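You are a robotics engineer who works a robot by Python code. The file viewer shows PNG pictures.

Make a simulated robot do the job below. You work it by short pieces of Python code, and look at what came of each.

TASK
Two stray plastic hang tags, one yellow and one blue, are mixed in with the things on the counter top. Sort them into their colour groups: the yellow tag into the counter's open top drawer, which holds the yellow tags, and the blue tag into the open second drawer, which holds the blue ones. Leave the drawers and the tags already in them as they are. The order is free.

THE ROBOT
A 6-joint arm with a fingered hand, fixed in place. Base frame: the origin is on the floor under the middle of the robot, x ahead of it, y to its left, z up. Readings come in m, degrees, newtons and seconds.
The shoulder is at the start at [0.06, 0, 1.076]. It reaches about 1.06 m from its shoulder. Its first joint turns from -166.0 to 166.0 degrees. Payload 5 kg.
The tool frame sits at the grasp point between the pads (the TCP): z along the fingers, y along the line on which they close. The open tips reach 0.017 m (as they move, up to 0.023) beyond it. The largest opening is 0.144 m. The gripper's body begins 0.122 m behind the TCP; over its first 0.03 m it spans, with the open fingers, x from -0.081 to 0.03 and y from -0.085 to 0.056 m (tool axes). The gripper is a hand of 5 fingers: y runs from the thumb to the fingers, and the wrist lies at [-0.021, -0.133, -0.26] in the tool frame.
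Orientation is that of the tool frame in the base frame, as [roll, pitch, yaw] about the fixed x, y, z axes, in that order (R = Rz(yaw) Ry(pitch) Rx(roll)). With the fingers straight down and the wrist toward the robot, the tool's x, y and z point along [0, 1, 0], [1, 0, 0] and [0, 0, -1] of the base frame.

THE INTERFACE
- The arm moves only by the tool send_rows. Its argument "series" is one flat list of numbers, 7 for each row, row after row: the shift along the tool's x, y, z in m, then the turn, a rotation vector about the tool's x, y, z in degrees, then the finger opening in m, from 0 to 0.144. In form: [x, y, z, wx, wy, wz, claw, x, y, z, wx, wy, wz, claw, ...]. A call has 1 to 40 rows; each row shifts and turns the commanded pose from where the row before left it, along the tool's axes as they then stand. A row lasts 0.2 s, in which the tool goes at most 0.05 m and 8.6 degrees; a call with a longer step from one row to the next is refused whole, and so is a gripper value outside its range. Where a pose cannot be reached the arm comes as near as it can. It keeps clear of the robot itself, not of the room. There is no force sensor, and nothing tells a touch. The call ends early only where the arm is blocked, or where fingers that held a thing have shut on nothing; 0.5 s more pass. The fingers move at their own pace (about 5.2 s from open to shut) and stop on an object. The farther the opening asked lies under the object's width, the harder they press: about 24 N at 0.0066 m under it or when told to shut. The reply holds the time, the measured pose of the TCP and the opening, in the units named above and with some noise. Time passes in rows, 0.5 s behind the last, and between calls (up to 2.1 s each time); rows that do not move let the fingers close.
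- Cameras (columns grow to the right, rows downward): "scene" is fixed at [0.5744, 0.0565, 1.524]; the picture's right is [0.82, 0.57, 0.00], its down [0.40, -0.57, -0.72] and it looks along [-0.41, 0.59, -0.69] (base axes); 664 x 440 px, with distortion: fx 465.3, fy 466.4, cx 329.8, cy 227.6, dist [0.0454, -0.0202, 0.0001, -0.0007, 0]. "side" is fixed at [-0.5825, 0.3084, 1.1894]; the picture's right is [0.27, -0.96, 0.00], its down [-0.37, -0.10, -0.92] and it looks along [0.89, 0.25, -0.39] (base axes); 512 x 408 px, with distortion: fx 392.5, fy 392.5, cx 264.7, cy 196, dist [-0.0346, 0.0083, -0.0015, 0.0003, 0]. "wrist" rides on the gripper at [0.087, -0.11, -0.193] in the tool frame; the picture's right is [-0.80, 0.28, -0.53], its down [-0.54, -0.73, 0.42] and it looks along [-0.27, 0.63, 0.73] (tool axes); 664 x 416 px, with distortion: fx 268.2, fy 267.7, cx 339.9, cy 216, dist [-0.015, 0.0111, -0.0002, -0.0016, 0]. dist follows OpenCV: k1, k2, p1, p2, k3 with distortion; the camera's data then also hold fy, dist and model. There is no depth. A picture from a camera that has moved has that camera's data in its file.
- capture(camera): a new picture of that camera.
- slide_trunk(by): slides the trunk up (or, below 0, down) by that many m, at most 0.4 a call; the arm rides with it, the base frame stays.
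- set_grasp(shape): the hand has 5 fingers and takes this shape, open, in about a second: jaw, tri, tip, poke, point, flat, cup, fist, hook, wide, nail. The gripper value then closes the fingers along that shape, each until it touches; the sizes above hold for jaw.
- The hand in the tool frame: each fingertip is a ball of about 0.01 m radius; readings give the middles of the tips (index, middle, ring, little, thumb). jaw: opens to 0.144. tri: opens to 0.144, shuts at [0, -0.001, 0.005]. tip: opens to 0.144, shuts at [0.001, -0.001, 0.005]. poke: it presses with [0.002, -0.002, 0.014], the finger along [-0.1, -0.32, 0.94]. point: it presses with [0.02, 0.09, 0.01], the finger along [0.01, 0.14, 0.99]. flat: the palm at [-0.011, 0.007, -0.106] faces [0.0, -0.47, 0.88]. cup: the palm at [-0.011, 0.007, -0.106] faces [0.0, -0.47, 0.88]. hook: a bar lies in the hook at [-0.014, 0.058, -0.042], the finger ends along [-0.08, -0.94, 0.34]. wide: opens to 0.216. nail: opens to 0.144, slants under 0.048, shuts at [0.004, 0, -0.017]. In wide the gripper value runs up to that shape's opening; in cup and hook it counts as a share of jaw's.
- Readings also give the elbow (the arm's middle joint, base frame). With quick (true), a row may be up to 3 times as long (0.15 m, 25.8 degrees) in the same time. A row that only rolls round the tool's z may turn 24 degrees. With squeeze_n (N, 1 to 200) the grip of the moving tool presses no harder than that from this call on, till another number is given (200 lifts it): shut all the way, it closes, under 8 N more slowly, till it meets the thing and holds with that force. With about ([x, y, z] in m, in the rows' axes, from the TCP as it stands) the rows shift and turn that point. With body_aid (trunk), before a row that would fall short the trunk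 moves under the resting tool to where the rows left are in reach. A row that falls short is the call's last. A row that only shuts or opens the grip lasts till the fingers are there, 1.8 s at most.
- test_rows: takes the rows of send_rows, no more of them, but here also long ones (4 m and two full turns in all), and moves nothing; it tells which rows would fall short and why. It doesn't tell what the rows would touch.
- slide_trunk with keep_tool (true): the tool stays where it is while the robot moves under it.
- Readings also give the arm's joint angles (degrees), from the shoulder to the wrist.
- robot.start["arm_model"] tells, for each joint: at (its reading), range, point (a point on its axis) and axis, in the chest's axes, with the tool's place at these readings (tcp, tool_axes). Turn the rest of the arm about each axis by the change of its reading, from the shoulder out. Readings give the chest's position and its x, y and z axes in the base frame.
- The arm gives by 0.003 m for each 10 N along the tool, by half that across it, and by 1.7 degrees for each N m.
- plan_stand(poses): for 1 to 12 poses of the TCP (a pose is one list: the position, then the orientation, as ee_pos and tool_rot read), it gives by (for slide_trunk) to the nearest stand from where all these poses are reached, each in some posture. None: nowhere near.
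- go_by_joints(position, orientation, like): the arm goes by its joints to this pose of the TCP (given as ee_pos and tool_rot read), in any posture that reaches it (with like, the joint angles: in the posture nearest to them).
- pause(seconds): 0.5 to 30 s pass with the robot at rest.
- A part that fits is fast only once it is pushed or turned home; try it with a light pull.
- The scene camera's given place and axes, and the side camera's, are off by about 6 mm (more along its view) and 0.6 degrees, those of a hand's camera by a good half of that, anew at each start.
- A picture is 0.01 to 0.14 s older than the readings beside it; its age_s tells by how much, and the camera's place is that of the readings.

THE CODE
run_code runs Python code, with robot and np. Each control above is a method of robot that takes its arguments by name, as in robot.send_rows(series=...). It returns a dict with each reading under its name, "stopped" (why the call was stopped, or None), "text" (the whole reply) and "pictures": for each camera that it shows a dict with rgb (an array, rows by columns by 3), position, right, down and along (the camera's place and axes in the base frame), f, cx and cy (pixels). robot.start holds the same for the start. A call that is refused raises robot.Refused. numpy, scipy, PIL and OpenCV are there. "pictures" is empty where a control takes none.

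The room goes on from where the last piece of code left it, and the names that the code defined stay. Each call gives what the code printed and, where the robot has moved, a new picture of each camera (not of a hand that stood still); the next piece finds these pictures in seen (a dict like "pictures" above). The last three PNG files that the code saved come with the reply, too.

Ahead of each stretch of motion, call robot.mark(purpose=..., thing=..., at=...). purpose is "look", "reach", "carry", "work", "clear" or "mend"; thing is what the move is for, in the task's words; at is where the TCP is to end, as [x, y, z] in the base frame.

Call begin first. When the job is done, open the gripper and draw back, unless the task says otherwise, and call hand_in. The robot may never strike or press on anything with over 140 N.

Request:
begin()

```text
The code runs in /workdir/runs/start0.
time_s: 0.0
ee_pos: [0.1155, 0.5486, 1.1057]
tool_rot: [180.0, 0.0, 89.8]
opening: 0.1436
shape: jaw
fingertips: [[0.0086, 0.0815, 0.0053], [-0.0166, 0.0819, 0.0058], [-0.0392, 0.0824, -0.0006], [-0.0609, 0.0798, -0.0263], [0.0, -0.0828, 0.0029]]
joint angles: [-98.4, 13.5, 0.0, 87.9, -69.1, 103.7, 71.1]
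elbow: [0.045, 0.1208, 1.4088]
trunk travel left (down, up): [-0.485, 0.105]
chest position: [-0.0009, 0.0021, 1.075]
chest axes: [[1.0, -0.0004, 0.0005], [0.0004, 1.0, -0.0019], [-0.0005, 0.0019, 1.0]]
at 0 s; pictures: scene, wrist, side
```

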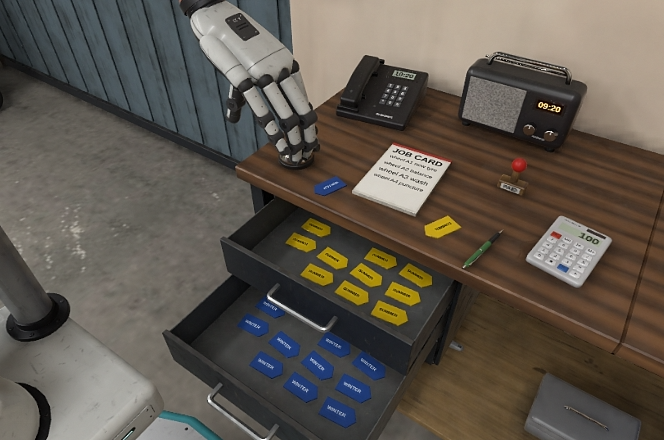

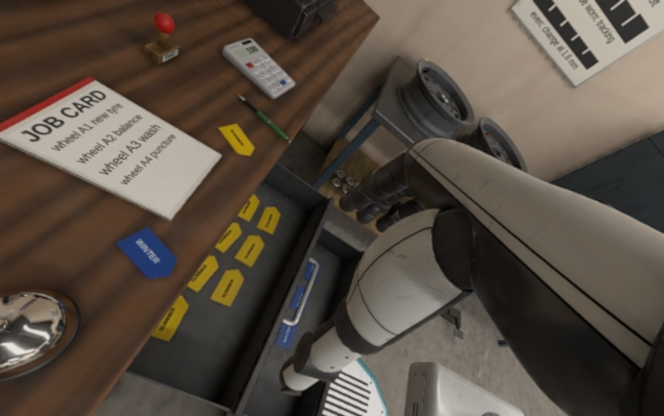

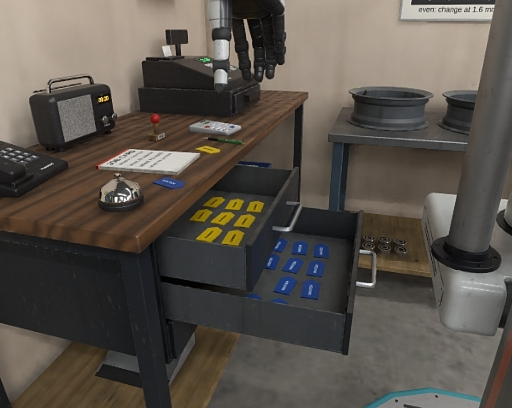

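```python
from PIL import Image
import cv2, pprint
S=robot.start
for k,v in S.items():
    if k!='pictures': print(k, v)
for c,p in S['pictures'].items():
    print(c,{k:v for k,v in p.items() if k!='rgb'})
    im=Image.fromarray(p['rgb']); im.resize((im.width*2,im.height*2),Image.LANCZOS).save(c+'.png')
```

```text
stopped None
text time_s: 0.0
ee_pos: [0.1155, 0.5486, 1.1057]
tool_rot: [180.0, 0.0, 89.8]
opening: 0.1436
shape: jaw
fingertips: [[0.0086, 0.0815, 0.0053], [-0.0166, 0.0819, 0.0058], [-0.0392, 0.0824, -0.0006], [-0.0609, 0.0798, -0.0263], [0.0, -0.0828, 0.0029]]
joint angles: [-98.4, 13.5, 0.0, 87.9, -69.1, 103.7, 71.1]
elbow: [0.045, 0.1208, 1.4088]
trunk travel left (down, up): [-0.485, 0.105]
chest position: [-0.0009, 0.0021, 1.075]
chest axes: [[1.0, -0.0004, 0.0005], [0.0004, 1.0, -0.0019], [-0.0005, 0.0019, 1.0]]
time_s 0.0
ee_pos [0.1155, 0.5486, 1.1057]
tool_rot [180.0, 0.0, 89.8]
opening 0.1436
shape jaw
fingertips [[0.0086, 0.0815, 0.0053], [-0.0166, 0.0819, 0.0058], [-0.0392, 0.0824, -0.0006], [-0.0609, 0.0798, -0.0263], [0.0, -0.0828, 0.0029]]
joint angles [-98.4, 13.5, 0.0, 87.9, -69.1, 103.7, 71.1]
elbow [0.045, 0.1208, 1.4088]
trunk travel left (down, up) [-0.485, 0.105]
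chest position [-0.0009, 0.0021, 1.075]
chest axes [[1.0, -0.0004, 0.0005], [0.0004, 1.0, -0.0019], [-0.0005, 0.0019, 1.0]]
arm_model {'at': [-98.4, 13.55, 0.0, 87.91, -69.13, 103.68, 71.15], 'range': [[-164.0, 164.0], [-84.0, 118.0], [0.0, 0.0], [2.0, 147.0], [-164.0, 164.0], [-164.0, 164.0], [-172.0, 172.0]], 'point': [[0.0604, -0.0017, -0.1714], [0.0605, -0.002, 0.0002], [0.0569, 0.0224, 0.1034], [0.043, 0.117, 0.3352], [0.0231, 0.252, 0.3477], [-0.0169, 0.5225, 0.2928], [0.0252, 0.5227, 0.2368]], 'axis': [[-0.0005, 0.0019, -1.0], [-0.9893, -0.1461, 0.0002], [0.0, 0.0, 0.0], [-0.9893, -0.1461, 0.0002], [-0.1433, 0.9699, -0.1969], [-0.3538, 0.2824, -0.8917], [0.6014, 0.0018, -0.799]], 'slides': [False, False, False, False, False, False, False], 'tcp': [0.1163, 0.5445, 0.0325], 'tool_axes': [[0.0006, 1.0, 0.0027], [1.0, -0.0006, -0.0006], [-0.0006, 0.0027, -1.0]]}
scene {'position': array([0.5744, 0.0565, 1.524 ]), 'right': array([0.8204, 0.5719, 0.    ]), 'down': array([ 0.3965, -0.5689, -0.7205]), 'along': array([-0.412 ,  0.5911, -0.6934]), 'f': 465.3, 'cx': 329.8, 'cy': 227.6, 'fy': 466.4, 'dist': array([ 0.0454, -0.0202,  0.0001, -0.0007,  0.    ]), 'model': 'radial', 'age_s': 0.104}
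wrist {'position': array([0.0041, 0.6364, 1.2982]), 'right': array([ 0.282 , -0.7952,  0.5367]), 'down': array([-0.7255, -0.5428, -0.4231]), 'along': array([ 0.6278, -0.27  , -0.73  ]), 'f': 268.2, 'cx': 339.9, 'cy': 216.0, 'fy': 267.7, 'dist': array([-0.015 ,  0.0111, -0.0002, -0.0016,  0.    ]), 'model': 'radial', 'age_s': 0.049}
side {'position': array([-0.5825,  0.3084,  1.1894]), 'right': array([ 0.2667, -0.9638,  0.    ]), 'down': array([-0.3714, -0.1028, -0.9228]), 'along': array([ 0.8893,  0.2461, -0.3853]), 'f': 392.5, 'cx': 264.7, 'cy': 196.0, 'fy': 392.5, 'dist': array([-0.0346,  0.0083, -0.0015,  0.0003,  0.    ]), 'model': 'radial', 'age_s': 0.09}
at 0 s; pictures: scene.png, wrist.png, side.png
```

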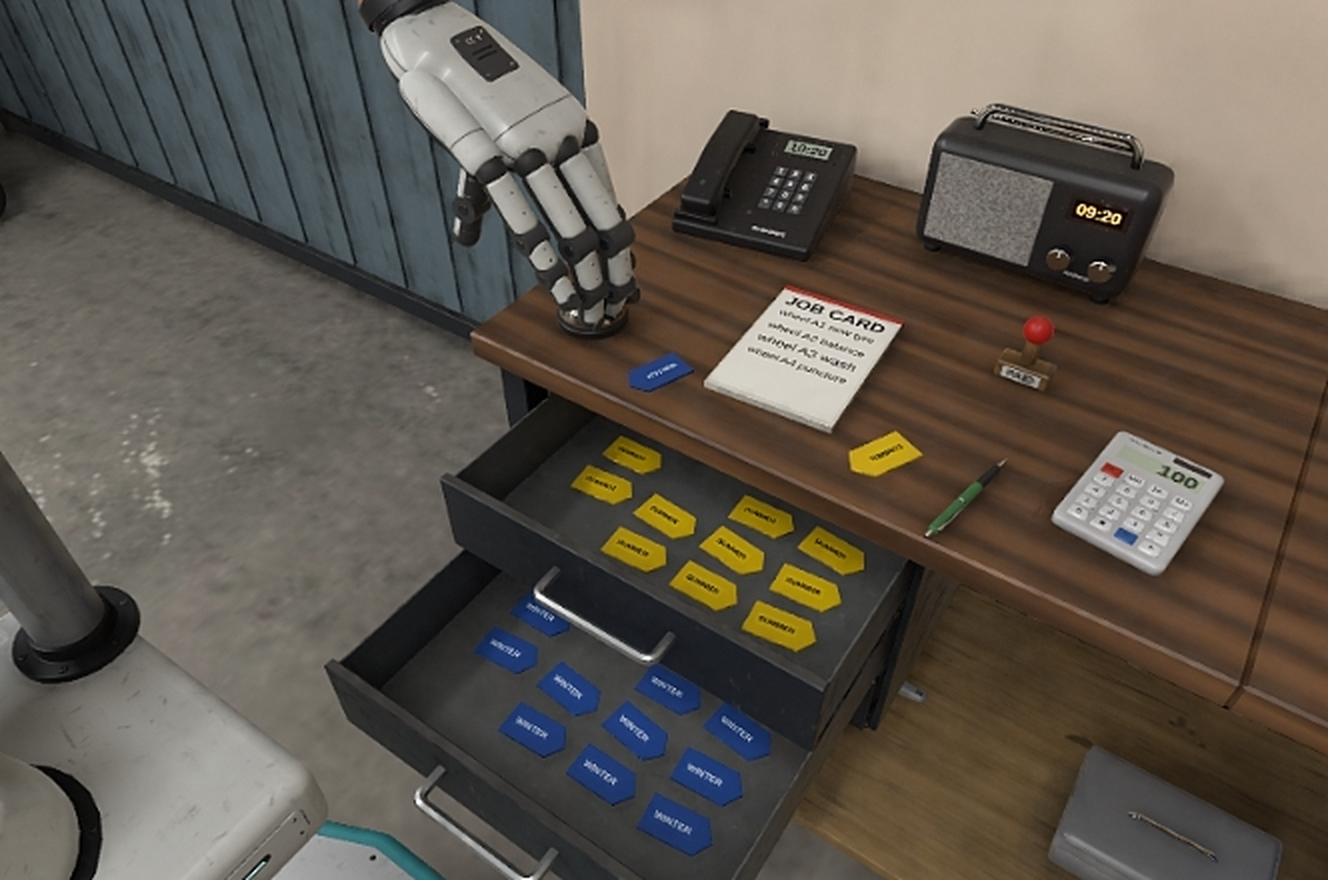

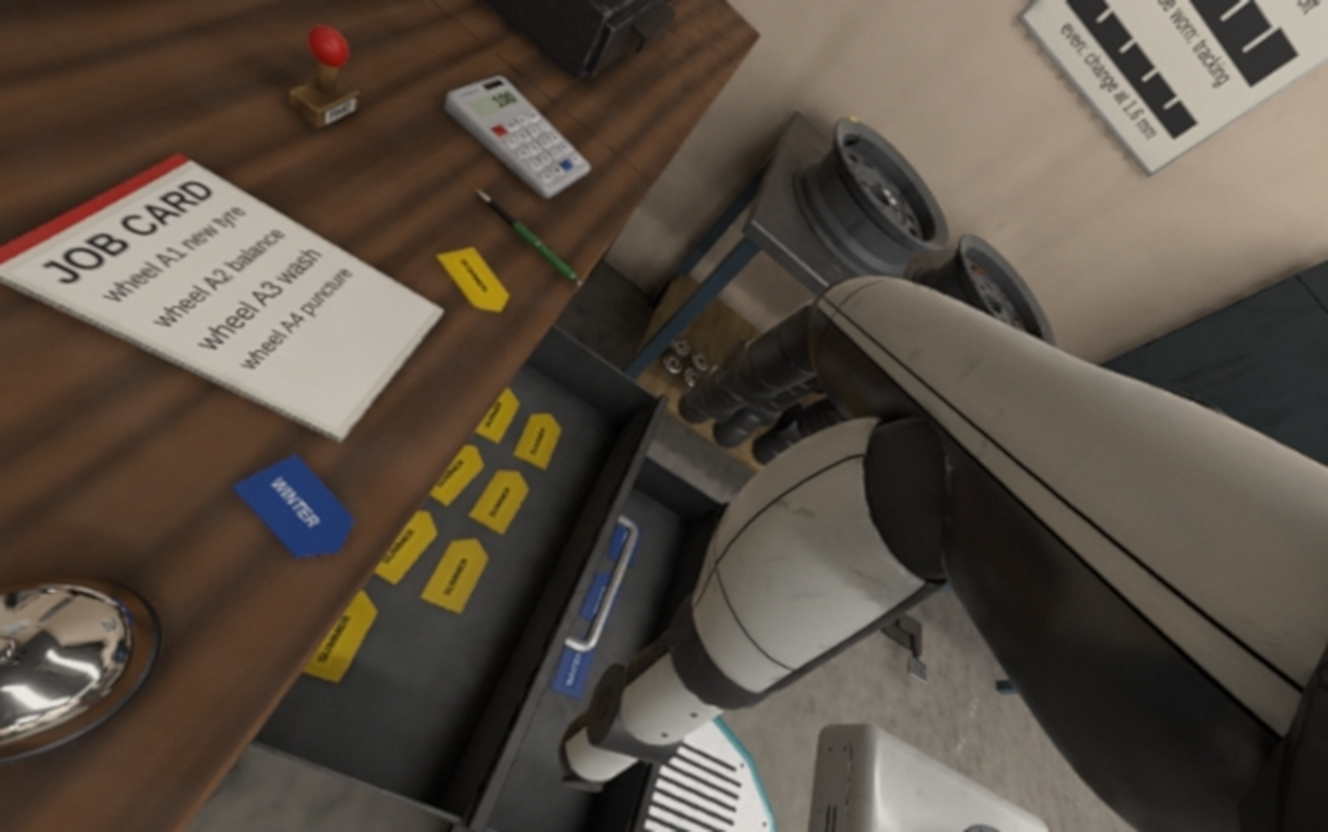

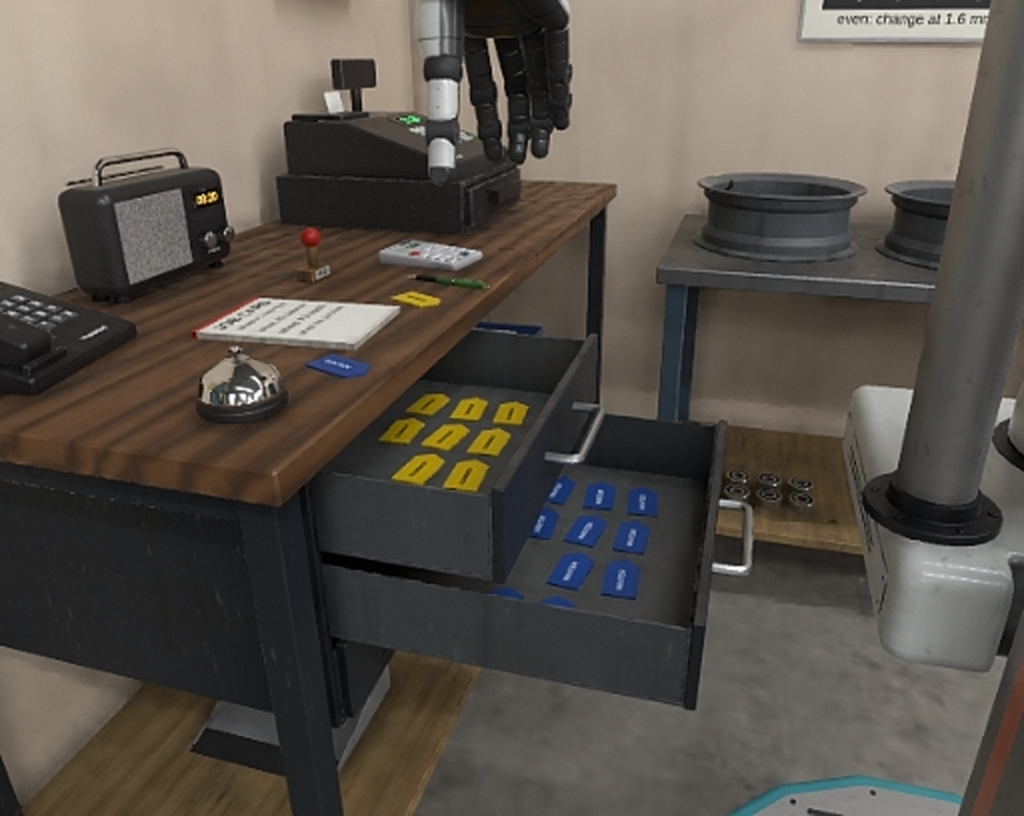

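```python
from scipy.spatial.transform import Rotation as Rot
from scipy.optimize import least_squares
def getpic(c,n=6):
    ps=[robot.capture(camera=c)['pictures'][c] for i in range(n)]
    p=dict(ps[-1]); p['rgb']=np.mean([q['rgb'].astype(float) for q in ps],0).round().astype(np.uint8)
    for k in ['position','right','down','along']:
        p[k]=np.mean([q[k] for q in ps],0)
    return p
P0={c:getpic(c) for c in ['scene','wrist','side']}
def crop(p,u0,v0,u1,v1,s,name,grid=10,pts=None):
    from PIL import ImageDraw
    im=Image.fromarray(p['rgb']).crop((u0,v0,u1,v1)).resize(((u1-u0)*s,(v1-v0)*s),Image.BICUBIC)
    d=ImageDraw.Draw(im)
    for u in range((u0//grid+1)*grid,u1,grid):
        x=(u-u0+.5)*s; d.line([x,0,x,6],fill='white'); d.text((x+2,6),str(u),fill='white')
    for v in range((v0//grid+1)*grid,v1,grid):
        y=(v-v0+.5)*s; d.line([0,y,6,y],fill='white'); d.text((8,y-5),str(v),fill='white')
    if pts is not None:
        for (u,v) in pts:
            x=(u-u0+.5)*s;y=(v-v0+.5)*s
            d.line([x-4,y,x+4,y],fill='red');d.line([x,y-4,x,y+4],fill='red')
    if name: im.save(name)
    return im
def mosaic(ims,name,cols=2):
    w=max(i.width for i in ims);h=max(i.height for i in ims)
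    M=Image.new('RGB',(w*cols,h*((len(ims)+cols-1)//cols)))
    for k,i in enumerate(ims): M.paste(i,((k%cols)*w,(k//cols)*h))
    M.save(name)
mosaic([crop(P0['scene'],300,165,360,210,10,None),crop(P0['scene'],412,205,472,250,10,None),
crop(P0['side'],140,160,200,205,10,None),crop(P0['side'],180,128,240,173,10,None)],'a.png')
mosaic([crop(P0['wrist'],110,215,185,290,8,None),crop(P0['wrist'],200,105,275,180,8,None)],'b.png')
for c in P0: print(c,P0[c]['position'],P0[c]['along'])
```

```text
scene [0.5744 0.0565 1.524 ] [-0.412   0.5911 -0.6934]
wrist [0.0041 0.6364 1.2982] [ 0.6278 -0.27   -0.73  ]
side [-0.5825  0.3084  1.1894] [ 0.8893  0.2461 -0.3853]
at 0 s; pictures: a.png, b.png
```

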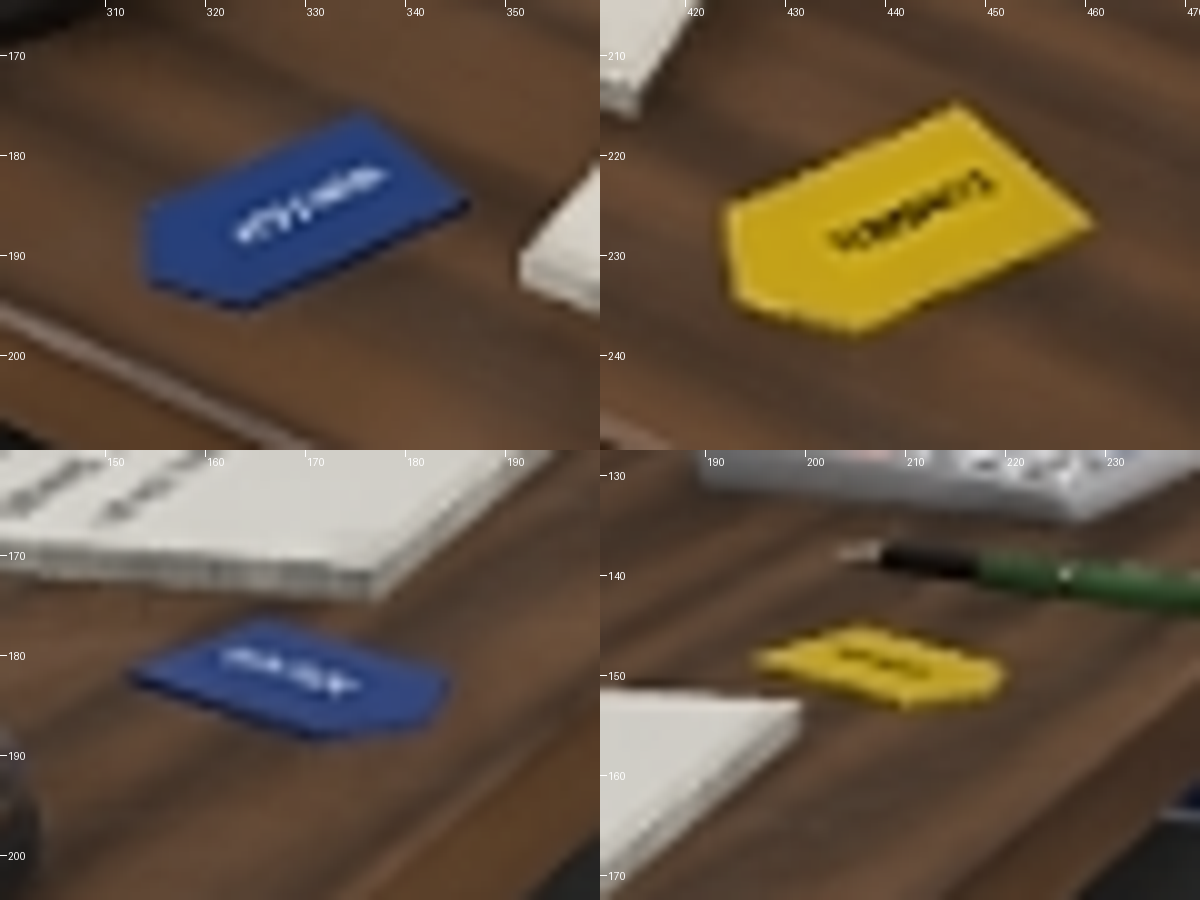

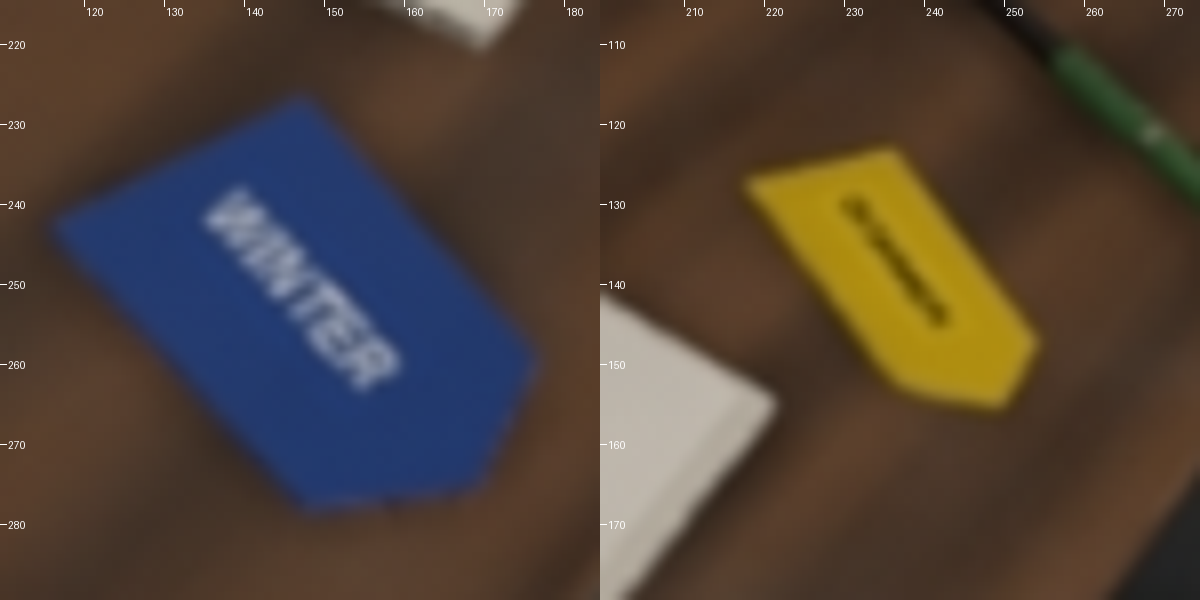

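```python
def cam(p):
    R=np.array([p['right'],p['down'],p['along']],float)
    U,_,Vt=np.linalg.svd(R);R=U@Vt
    K=np.array([[p['f'],0,p['cx']],[0,p['fy'],p['cy']],[0,0,1]])
    return R,np.array(p['position'],float),K,np.array(p['dist'],float)
def ray(p,uv):
    R,c,K,d=cam(p)
    n=cv2.undistortPoints(np.array([[uv]],float),K,d)[0,0]
    r=R.T@np.array([n[0],n[1],1]);return c,r/np.linalg.norm(r)
def proj(p,X):
    R,c,K,d=cam(p)
    X=np.atleast_2d(np.array(X,float))
    return cv2.projectPoints((X-c)@R.T,np.zeros(3),np.zeros(3),K,d)[0][:,0]
def onz(p,uv,z):
    c,r=ray(p,uv);return c+r*(z-c[2])/r[2]
def tri(obs):
    A=np.zeros((3,3));b=np.zeros(3)
    for p,uv in obs:
        c,r=ray(p,uv);M=np.eye(3)-np.outer(r,r);A+=M;b+=M@c
    X=np.linalg.solve(A,b)
    return X,[np.round(proj(p,X)[0]-uv,1) for p,uv in obs]
np.set_printoptions(precision=4,suppress=True)
OB={'blue':{'scene':[(335.7,175.5),(346.5,184),(324,194.5),(314,192.3),(313.5,185.5)],
'side':[(152.3,181.5),(165.3,176),(184.7,182),(182.3,186.5),(171,188)],
'wrist':[(115.5,242.5),(147.3,226),(177,259.5),(169.5,275.5),(147.5,278.8)]},
'yellow':{'scene':[(447.3,214.5),(460.8,226.5),(437,237.3),(424.8,234),(423.7,225.2)],
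'side':[(194.5,148.2),(205.5,144.8),(220,149),(219,151.5),(210,153)],
'wrist':[(217.3,127),(236.3,122.8),(254.5,147.3),(249.7,155.5),(236.7,153)]}}
for t in OB:
    for i in range(5):
        print(t,i,*tri([(P0[c],OB[t][c][i]) for c in P0]))
crop(P0['scene'],150,180,470,440,4,'a.png',20)
crop(P0['side'],140,150,390,370,5,'b.png',20)
crop(P0['wrist'],110,150,380,416,4,'c.png',20)
```

```text
blue 0 [0.1108 0.7485 0.8909] [array([ 1. , -2.4]), array([1.8, 0.7]), array([0.9, 1.8])]
blue 1 [0.1473 0.7364 0.8915] [array([ 0.9, -2.5]), array([1. , 0.3]), array([1.3, 1.9])]
blue 2 [0.1272 0.6801 0.8904] [array([ 1. , -2.4]), array([1.5, 0.2]), array([1. , 1.9])]
blue 3 [0.1049 0.6748 0.8892] [array([ 1.1, -2.3]), array([1.5, 0.5]), array([1. , 1.8])]
blue 4 [0.0901 0.693  0.8894] [array([ 1. , -2.4]), array([1.7, 0.4]), array([1. , 1.9])]
yellow 0 [0.3684 0.7695 0.8913] [array([ 0.3, -2.4]), array([ 1.5, -0.7]), array([0.6, 2. ])]
yellow 1 [0.405  0.7523 0.8919] [array([ 0.4, -2.7]), array([ 1.4, -0.8]), array([0.7, 2.1])]
yellow 2 [0.3798 0.6986 0.8911] [array([ 0.5, -2.7]), array([ 1.2, -0.8]), array([0.8, 2. ])]
yellow 3 [0.3565 0.6941 0.8907] [array([ 0.6, -2.7]), array([ 2.2, -0.4]), array([0.2, 2.2])]
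yellow 4 [0.3437 0.7146 0.8899] [array([ 0.5, -2.1]), array([ 1.7, -0.3]), array([0.2, 1.7])]
at 0 s; pictures: a.png, b.png, c.png
```

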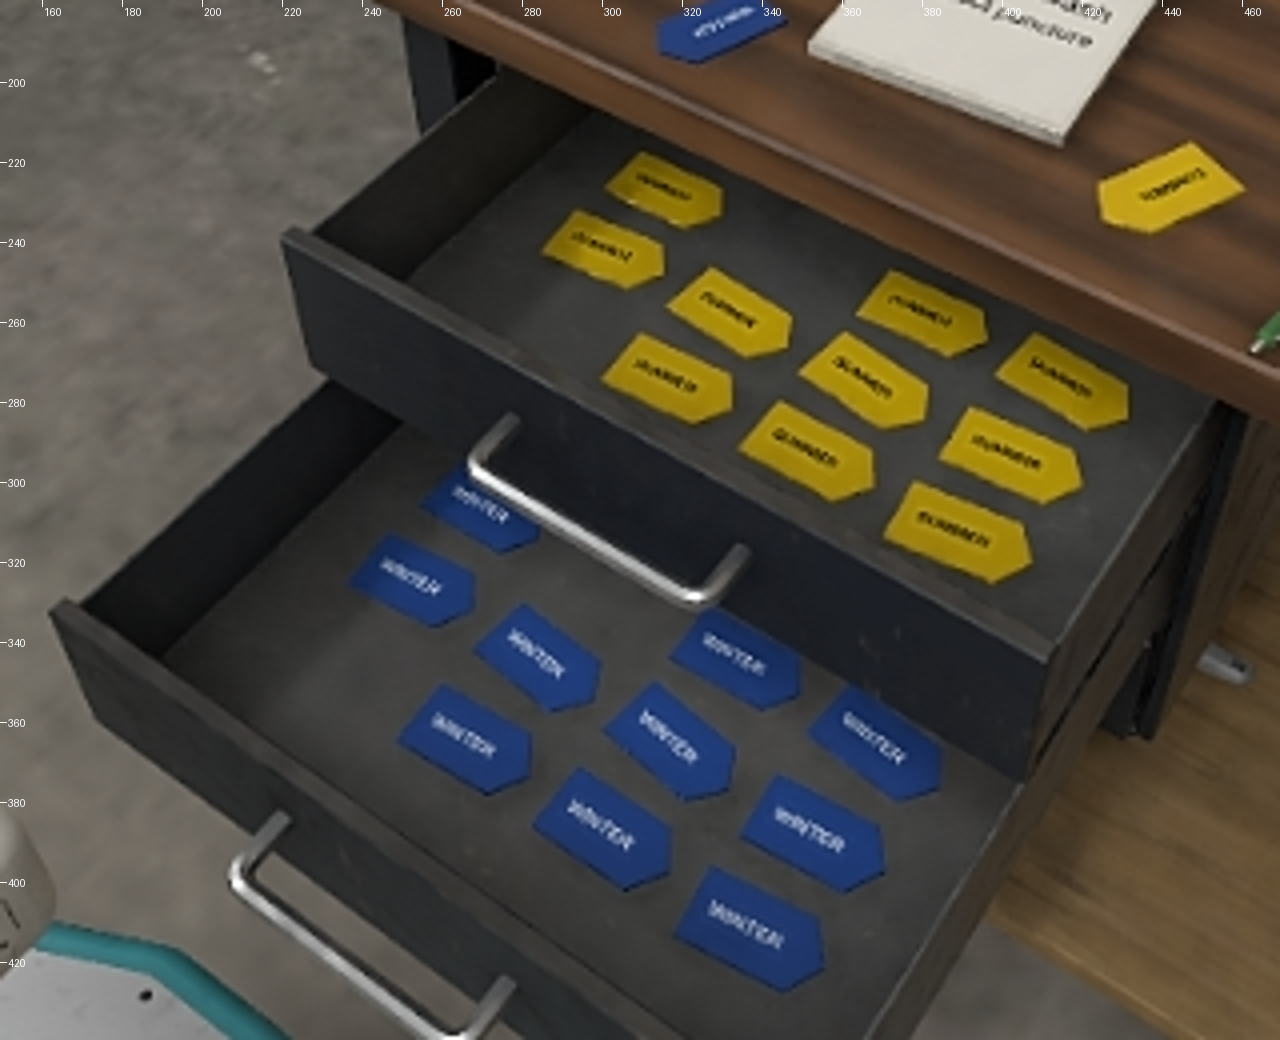

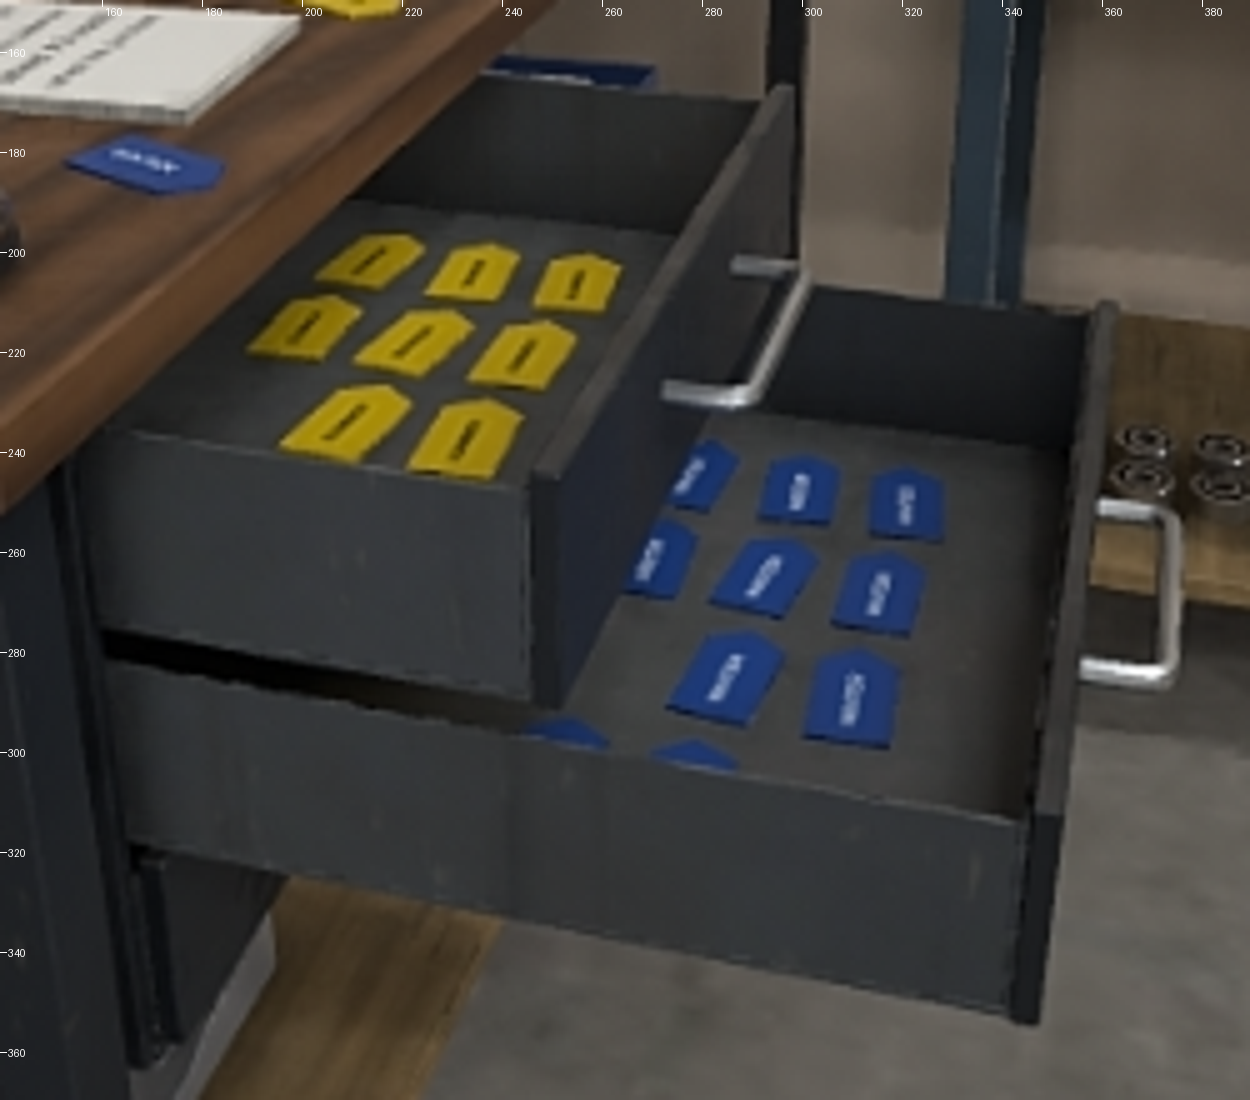

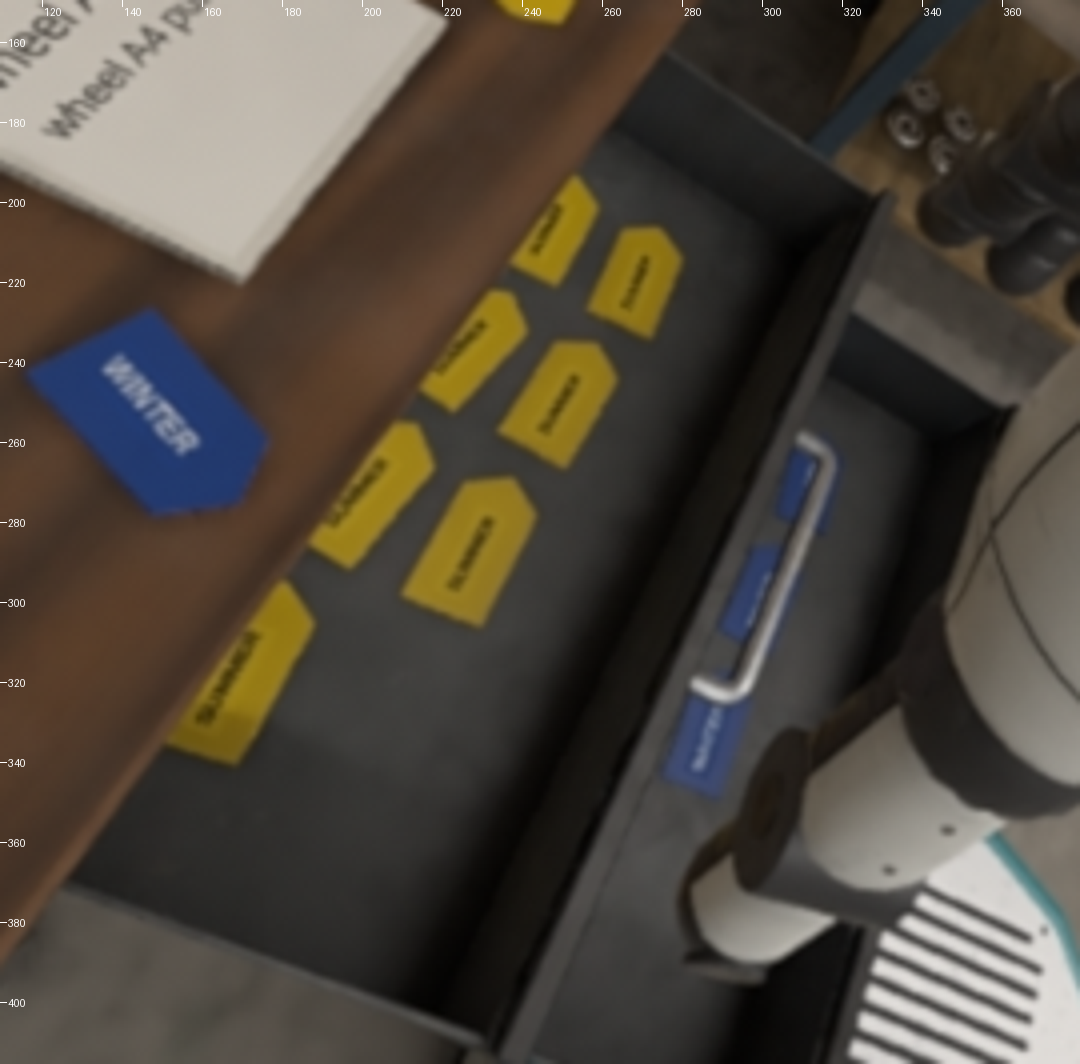

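```python
cs=lambda x,y:(150+x/4-.5,180+y/4-.5)
cd=lambda x,y:(140+x/5-.5,150+y/5-.5)
cw=lambda x,y:(110+x/4-.5,150+y/4-.5)
def L(f,l): return [f(*a) for a in l]
OB['Y1']={'scene':L(cs,[(640,333),(600,377),(693,423),(732,408),(731,376)]),'side':L(cd,[(408,470),(490,479),(524,415),(490,397),(447,408)]),'wrist':L(cw,[(400,594),(483,628),(538,516),(514,475),(462,482)])}
OB['Y2']={'scene':L(cs,[(780,401),(739,448),(833,501),(875,486),(872,449)]),'side':L(cd,[(468,383),(541,390),(577,333),(546,320),(507,328)]),'wrist':L(cw,[(496,430),(566,470),(619,380),(600,341),(552,342)])}
OB['Y3']={'scene':L(cs,[(915,481),(884,534),(991,582),(1032,564),(1024,523)]),'side':L(cd,[(532,309),(602,312),(622,263),(589,252),(556,261)]),'wrist':L(cw,[(586,309),(652,340),(683,258),(660,225),(621,229)])}
OB['B1']={'scene':L(cs,[(443,685),(398,739),(487,796),(530,778),(532,738)]),'side':L(cd,[(804,738),(888,746),(901,667),(861,647),(821,661)])}
OB['B2']={'scene':L(cs,[(578,767),(533,824),(625,891),(669,873),(671,831)]),'side':L(cd,[(832,627),(908,635),(926,566),(892,550),(853,560)])}
OB['B3']={'scene':L(cs,[(712,867),(674,932),(781,992),(826,970),(817,922)]),'side':L(cd,[(868,537),(943,540),(943,479),(907,465),(874,477)])}
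OB['dr']={'scene':L(cs,[(282,238),(295,229),(1048,661),(311,365),(50,611),(97,721)]),'side':L(cd,[(556,477),(533,472),(795,87),(562,709),(1062,816),(1039,1023)])}
def Rof(r): return Rot.from_euler('xyz',r,degrees=True).as_matrix()
def tips(s): return np.array(s['ee_pos'])+np.array(s['fingertips'])@Rof(s['tool_rot']).T
T=tips(S);print(T)
mosaic([crop(P0['scene'],215,85,335,175,7,None,pts=proj(P0['scene'],T)),crop(P0['side'],200,20,300,100,8,None,pts=proj(P0['side'],T))],'a.png',1)
crop(P0['wrist'],260,150,460,416,4,'b.png',20,pts=proj(P0['wrist'],T))
mosaic([crop(P0['scene'],340,130,630,300,4,None,20),crop(P0['side'],80,100,260,220,6,None,20),crop(P0['wrist'],0,0,310,230,4,None,20)],'c.png',1)
```

```text
[[0.197  0.5569 1.1004]
 [0.1973 0.5317 1.0999]
 [0.1978 0.5091 1.1063]
 [0.1951 0.4874 1.132 ]
 [0.0327 0.5489 1.1028]]
at 0 s; pictures: a.png, b.png
```

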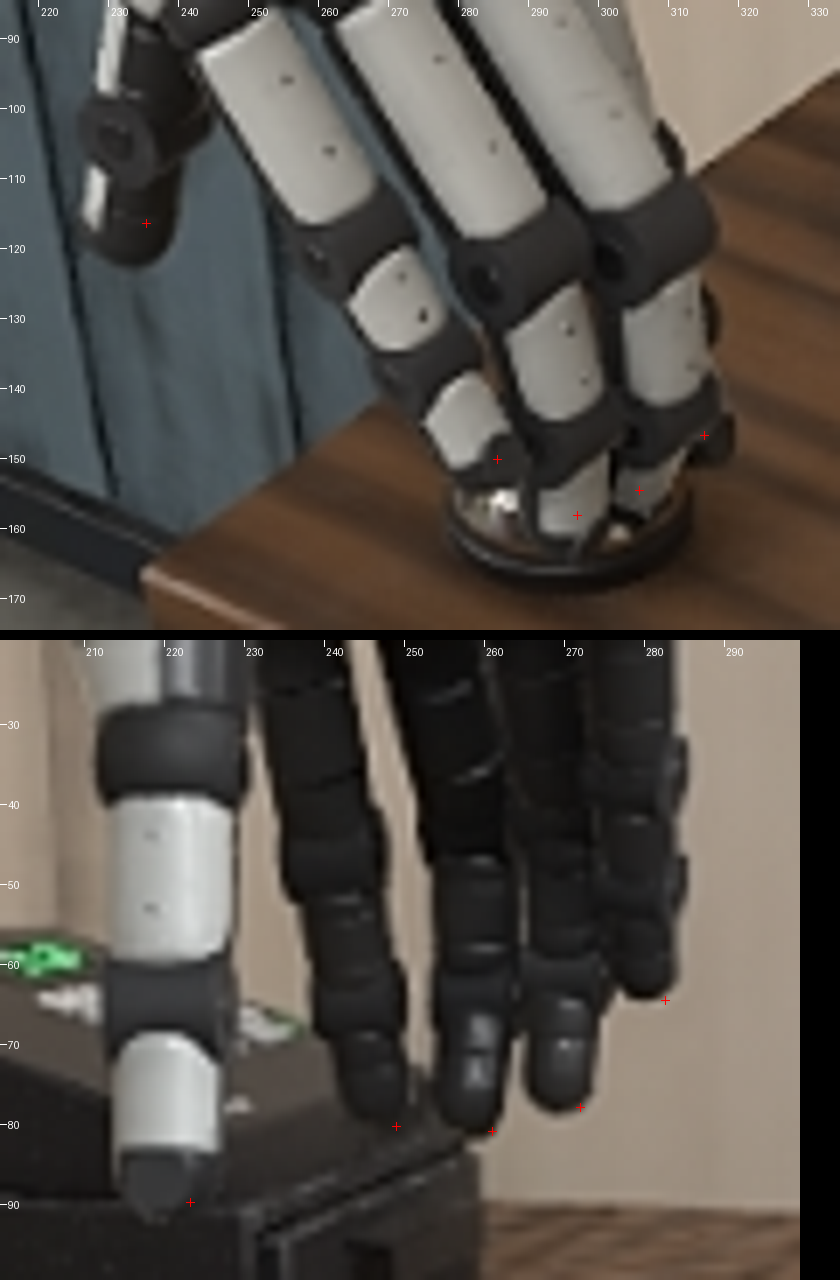

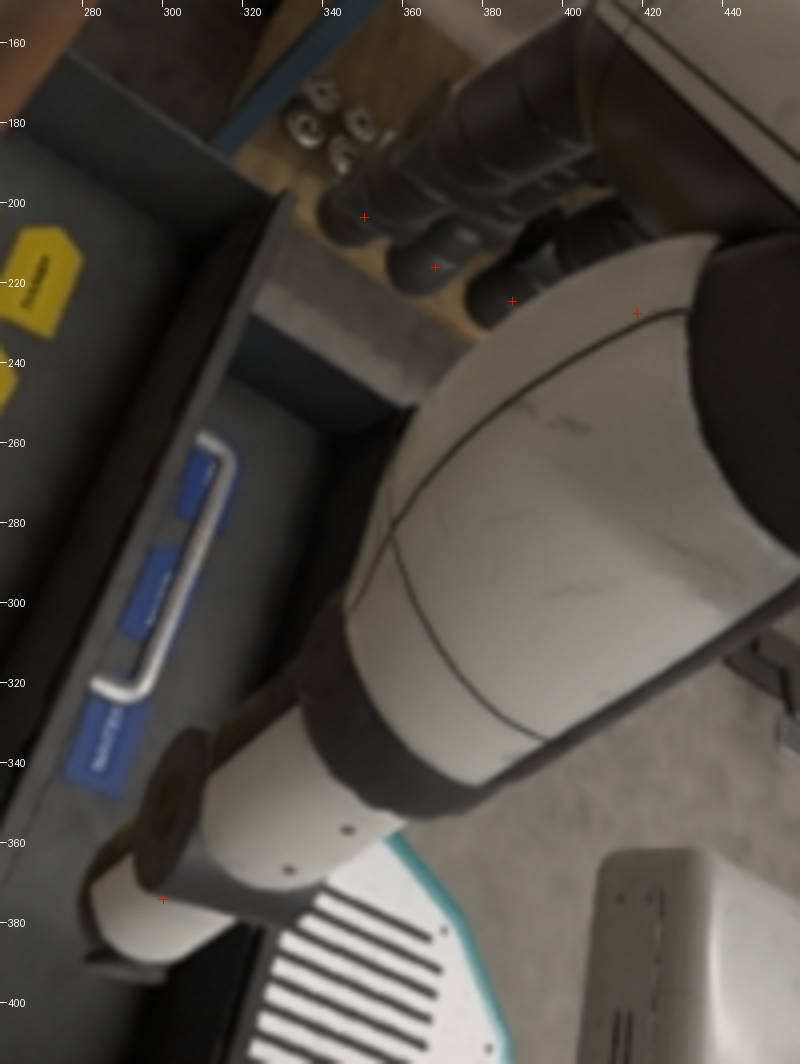

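```python
crop(P0['scene'],340,130,630,300,4,'a.png',20);crop(P0['side'],80,80,320,260,5,'b.png',20);crop(P0['wrist'],0,0,310,230,4,'c.png',20)
```

```text
at 0 s; pictures: a.png, b.png, c.png
```

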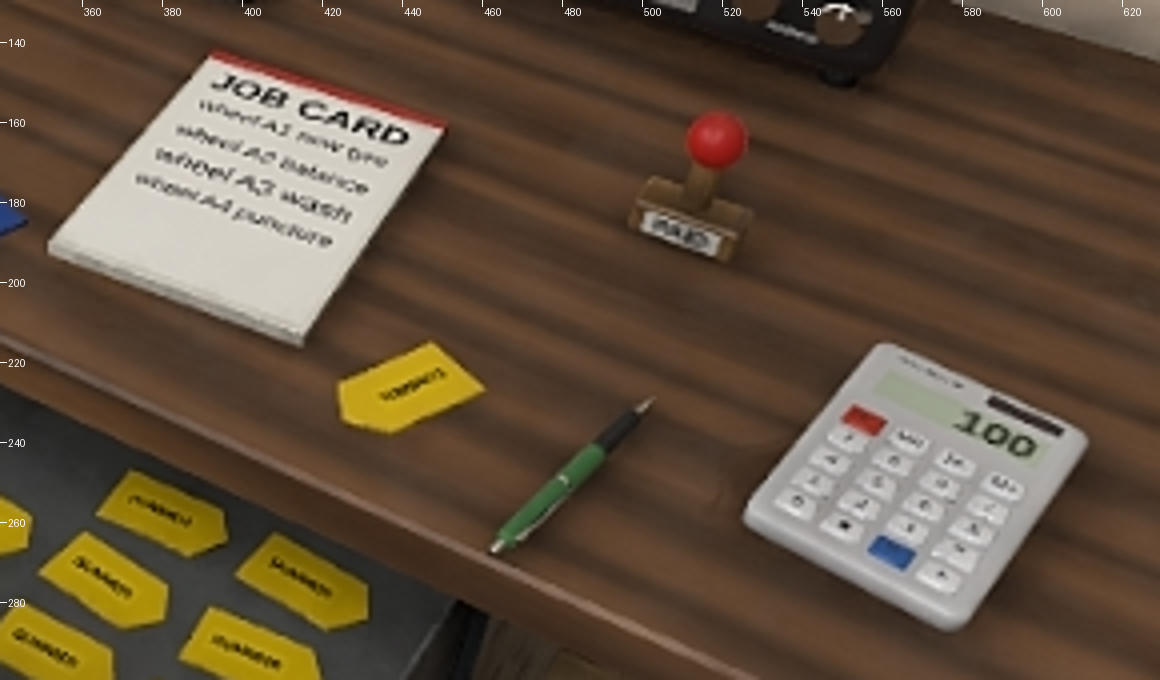

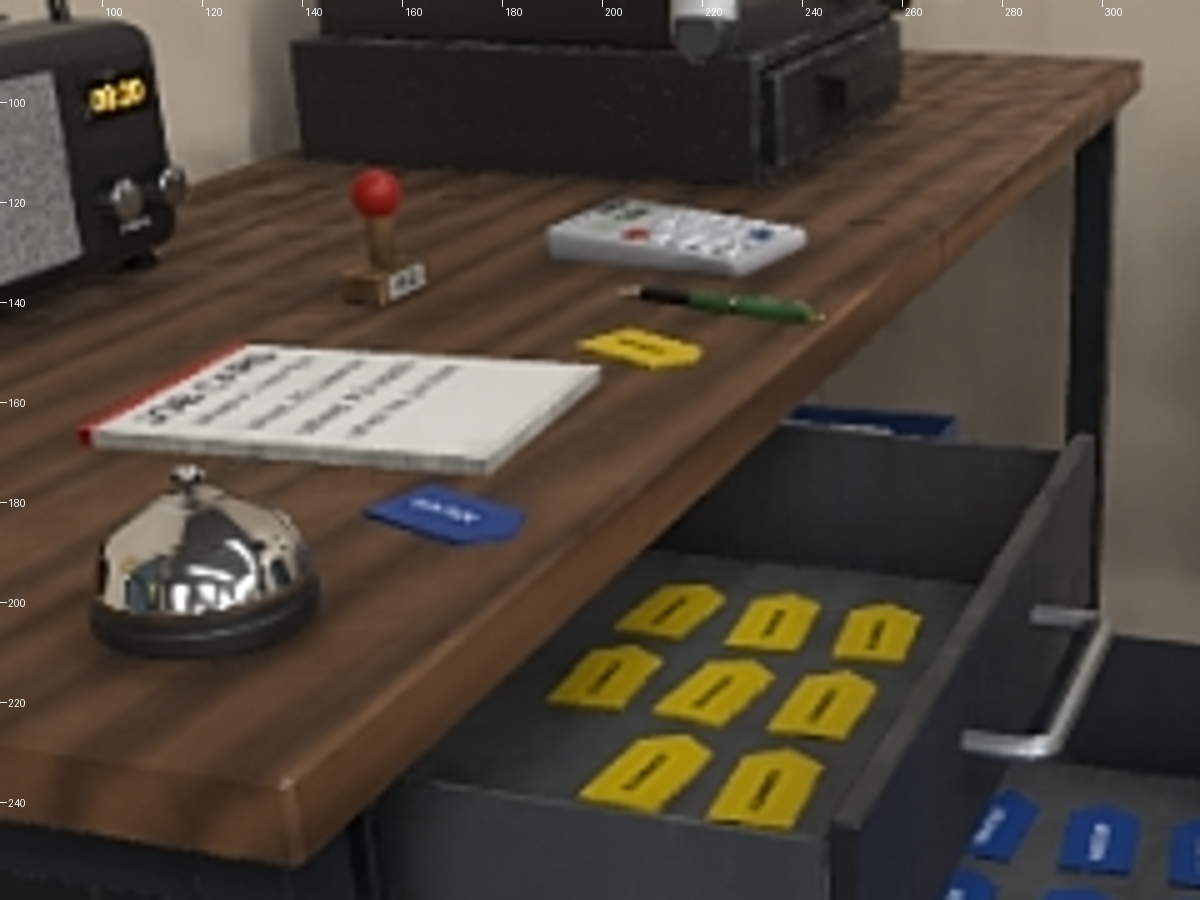

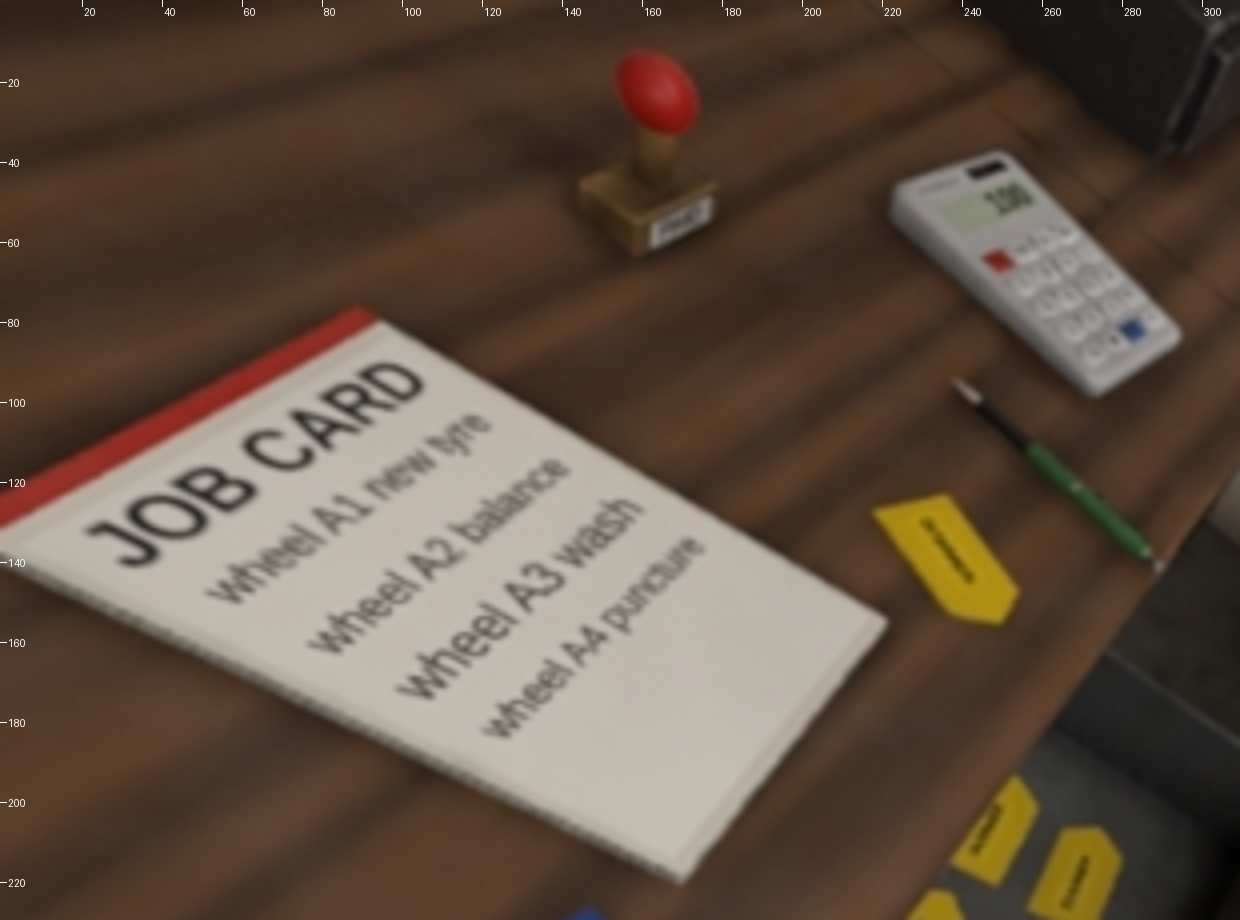

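```python
cs2=lambda x,y:(340+x/4-.5,130+y/4-.5)
cd2=lambda x,y:(80+x/5-.5,80+y/5-.5)
cw2=lambda x,y:(x/4-.5,y/4-.5)
OB['misc']={'scene':L(cs2,[(717,140),(863,419),(892,551),(565,481),(447,129),(302,335),(48,243)]),
'side':L(cd2,[(377,192),(637,233),(761,234),(733,302),(247,344),(601,366),(487,460)]),
'wrist':L(cw2,[(658,92),(998,261),(1133,330),(1076,487),(382,320),(890,621),(680,880)])}
OB['misc2']={'scene':[cs2(208,58),(235.3,166.5),(549.3,106.7)],'side':[cd2(92,431),cd2(285,785),cd2(117,96)]}
OB['far']={'side':[cd2(1140,62)],'wrist':[(379.3,17.5)]}
TIP={'side':{0:(246.2,75.7),1:(257.9,76.9),2:(269.3,74.2),3:(279.6,60.2),4:(219.7,85)},
'scene':{4:(233.2,116.4),0:(313.3,145.3)},'wrist':{0:(347,203),1:(364.3,215.2),2:(383.7,223.5)}}
def adj(p,x):
    R,c,K,d=cam(p);q=dict(p)
    R2=Rot.from_rotvec(x[3:6]).as_matrix()@R
    q['right'],q['down'],q['along']=R2;q['position']=c+R.T@x[:3];return q
names=['scene','side','wrist']
pts=[(t,i) for t in OB for i in range(len(list(OB[t].values())[0]))]
X0=np.array([tri([(P0[c],OB[t][c][i]) for c in OB[t]])[0] for t,i in pts])
def res(x):
    r=[];X=x[21:].reshape(-1,3)
    for k,c in enumerate(names):
        xx=x[6*k:6*k+6];q=adj(P0[c],xx);s=.6 if c=='wrist' else 1
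        r+=list(xx[:3]/(np.array([.004,.004,.007])*s))+list(xx[3:]/(np.radians(.4)*s))
        idx=[j for j,(t,i) in enumerate(pts) if c in OB[t]]
        r+=list(((proj(q,X[idx])-np.array([OB[pts[j][0]][c][pts[j][1]] for j in idx]))/.4).ravel())
        r+=list(((proj(q,T[list(TIP[c])])-np.array(list(TIP[c].values())))/1.2).ravel())
    for j,(t,i) in enumerate(pts):
        if t in('blue','yellow'): r.append((X[j,2]-x[18])/.0003)
        if t[0]=='Y': r.append((X[j,2]-x[19])/.0003)
        if t[0]=='B': r.append((X[j,2]-x[20])/.0003)
    return np.array(r)
sol=least_squares(res,np.r_[np.zeros(18),.89,.75,.62,X0.ravel()],x_scale=.001,loss='soft_l1')
x=sol.x;print(sol.cost,len(sol.fun));CAL={c:x[6*k:6*k+6] for k,c in enumerate(names)}
for c in CAL: print(c,CAL[c][:3],np.degrees(CAL[c][3:]))
sd=np.sqrt(np.diag(np.linalg.inv(sol.jac.T@sol.jac)))
print(x[18:21],sd[18:24])
XX={}
for (t,i),X in zip(pts,x[21:].reshape(-1,3)): XX.setdefault(t,[]).append(X)
for t in XX: XX[t]=np.array(XX[t]);print(t);print(XX[t])
Q0={c:adj(P0[c],CAL[c]) for c in names}
for c in names: print(c,proj(Q0[c],T[list(TIP[c])])-np.array(list(TIP[c].values())))
```

```text
48.825525893975886 370
scene [0.0021 0.003  0.002 ] [-0.1437 -0.0183 -0.4084]
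side [ 0.0041  0.0005 -0.0016] [ 0.5864 -0.0641 -0.1062]
wrist [0.0038 0.0005 0.0002] [ 0.174  -0.0859 -0.0325]
[0.8847 0.7399 0.629 ] [0.0018 0.0025 0.003  0.0013 0.0016 0.0018]
blue
[[0.1131 0.7481 0.8847]
 [0.1502 0.7353 0.8848]
 [0.1292 0.6784 0.8847]
 [0.1066 0.673  0.8846]
 [0.0916 0.6915 0.8846]]
yellow
[[0.3723 0.7677 0.8847]
 [0.409  0.7502 0.8847]
 [0.3832 0.6959 0.8847]
 [0.3596 0.6918 0.8846]
 [0.3468 0.7124 0.8846]]
Y1
[[0.1377 0.6065 0.7399]
 [0.14   0.5666 0.74  ]
 [0.1998 0.5702 0.74  ]
 [0.212  0.5911 0.74  ]
 [0.1975 0.6097 0.7398]]
Y2
[[0.2292 0.6099 0.7398]
 [0.2286 0.5701 0.7398]
 [0.2888 0.5694 0.74  ]
 [0.3023 0.5899 0.74  ]
 [0.288  0.6099 0.7399]]
Y3
[[0.3168 0.6045 0.7398]
 [0.3209 0.5657 0.7399]
 [0.3803 0.5719 0.74  ]
 [0.3919 0.5938 0.7399]
 [0.3761 0.6123 0.7399]]
B1
[[0.138  0.4193 0.6289]
 [0.1402 0.3814 0.629 ]
 [0.2    0.3835 0.6291]
 [0.2119 0.4041 0.629 ]
 [0.1978 0.422  0.6289]]
B2
[[0.2282 0.4222 0.6289]
 [0.2289 0.3846 0.629 ]
 [0.2891 0.3832 0.6291]
 [0.3016 0.4028 0.6291]
 [0.2891 0.4214 0.629 ]]
B3
[[0.3169 0.4176 0.6289]
 [0.3207 0.3795 0.629 ]
 [0.3799 0.3855 0.6291]
 [0.3919 0.4067 0.629 ]
 [0.3757 0.4237 0.629 ]]
dr
[[-0.003   0.4896  0.8331]
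 [-0.0021  0.4984  0.8332]
 [ 0.4417  0.4892  0.8327]
 [-0.0036  0.489   0.7328]
 [-0.0048  0.3027  0.7235]
 [-0.0031  0.3019  0.6235]]
misc
[[0.448  0.9259 0.9441]
 [0.5662 0.8135 0.8992]
 [0.5997 0.7406 0.8956]
 [0.4649 0.708  0.8881]
 [0.3068 0.9297 0.8907]
 [0.3192 0.7276 0.8909]
 [0.1722 0.7191 0.8893]]
misc2
[[ 0.1588  0.9185  0.8907]
 [-0.1019  0.652   0.8791]
 [ 0.4441  1.0946  0.9949]]
far
[[1.5264 0.6489 0.8764]]
scene [[-0.1734 -0.1468]
 [-0.2494  0.5615]]
side [[ 0.0932  0.2739]
 [ 0.4658 -0.3316]
 [ 0.0751 -0.6737]
 [ 0.317  -0.0079]
 [ 0.3819  0.6153]]
wrist [[-0.3866 -0.512 ]
 [ 0.2329  0.0305]
 [ 0.1565  0.0816]]
at 0 s; pictures: none, as the robot has not moved
```

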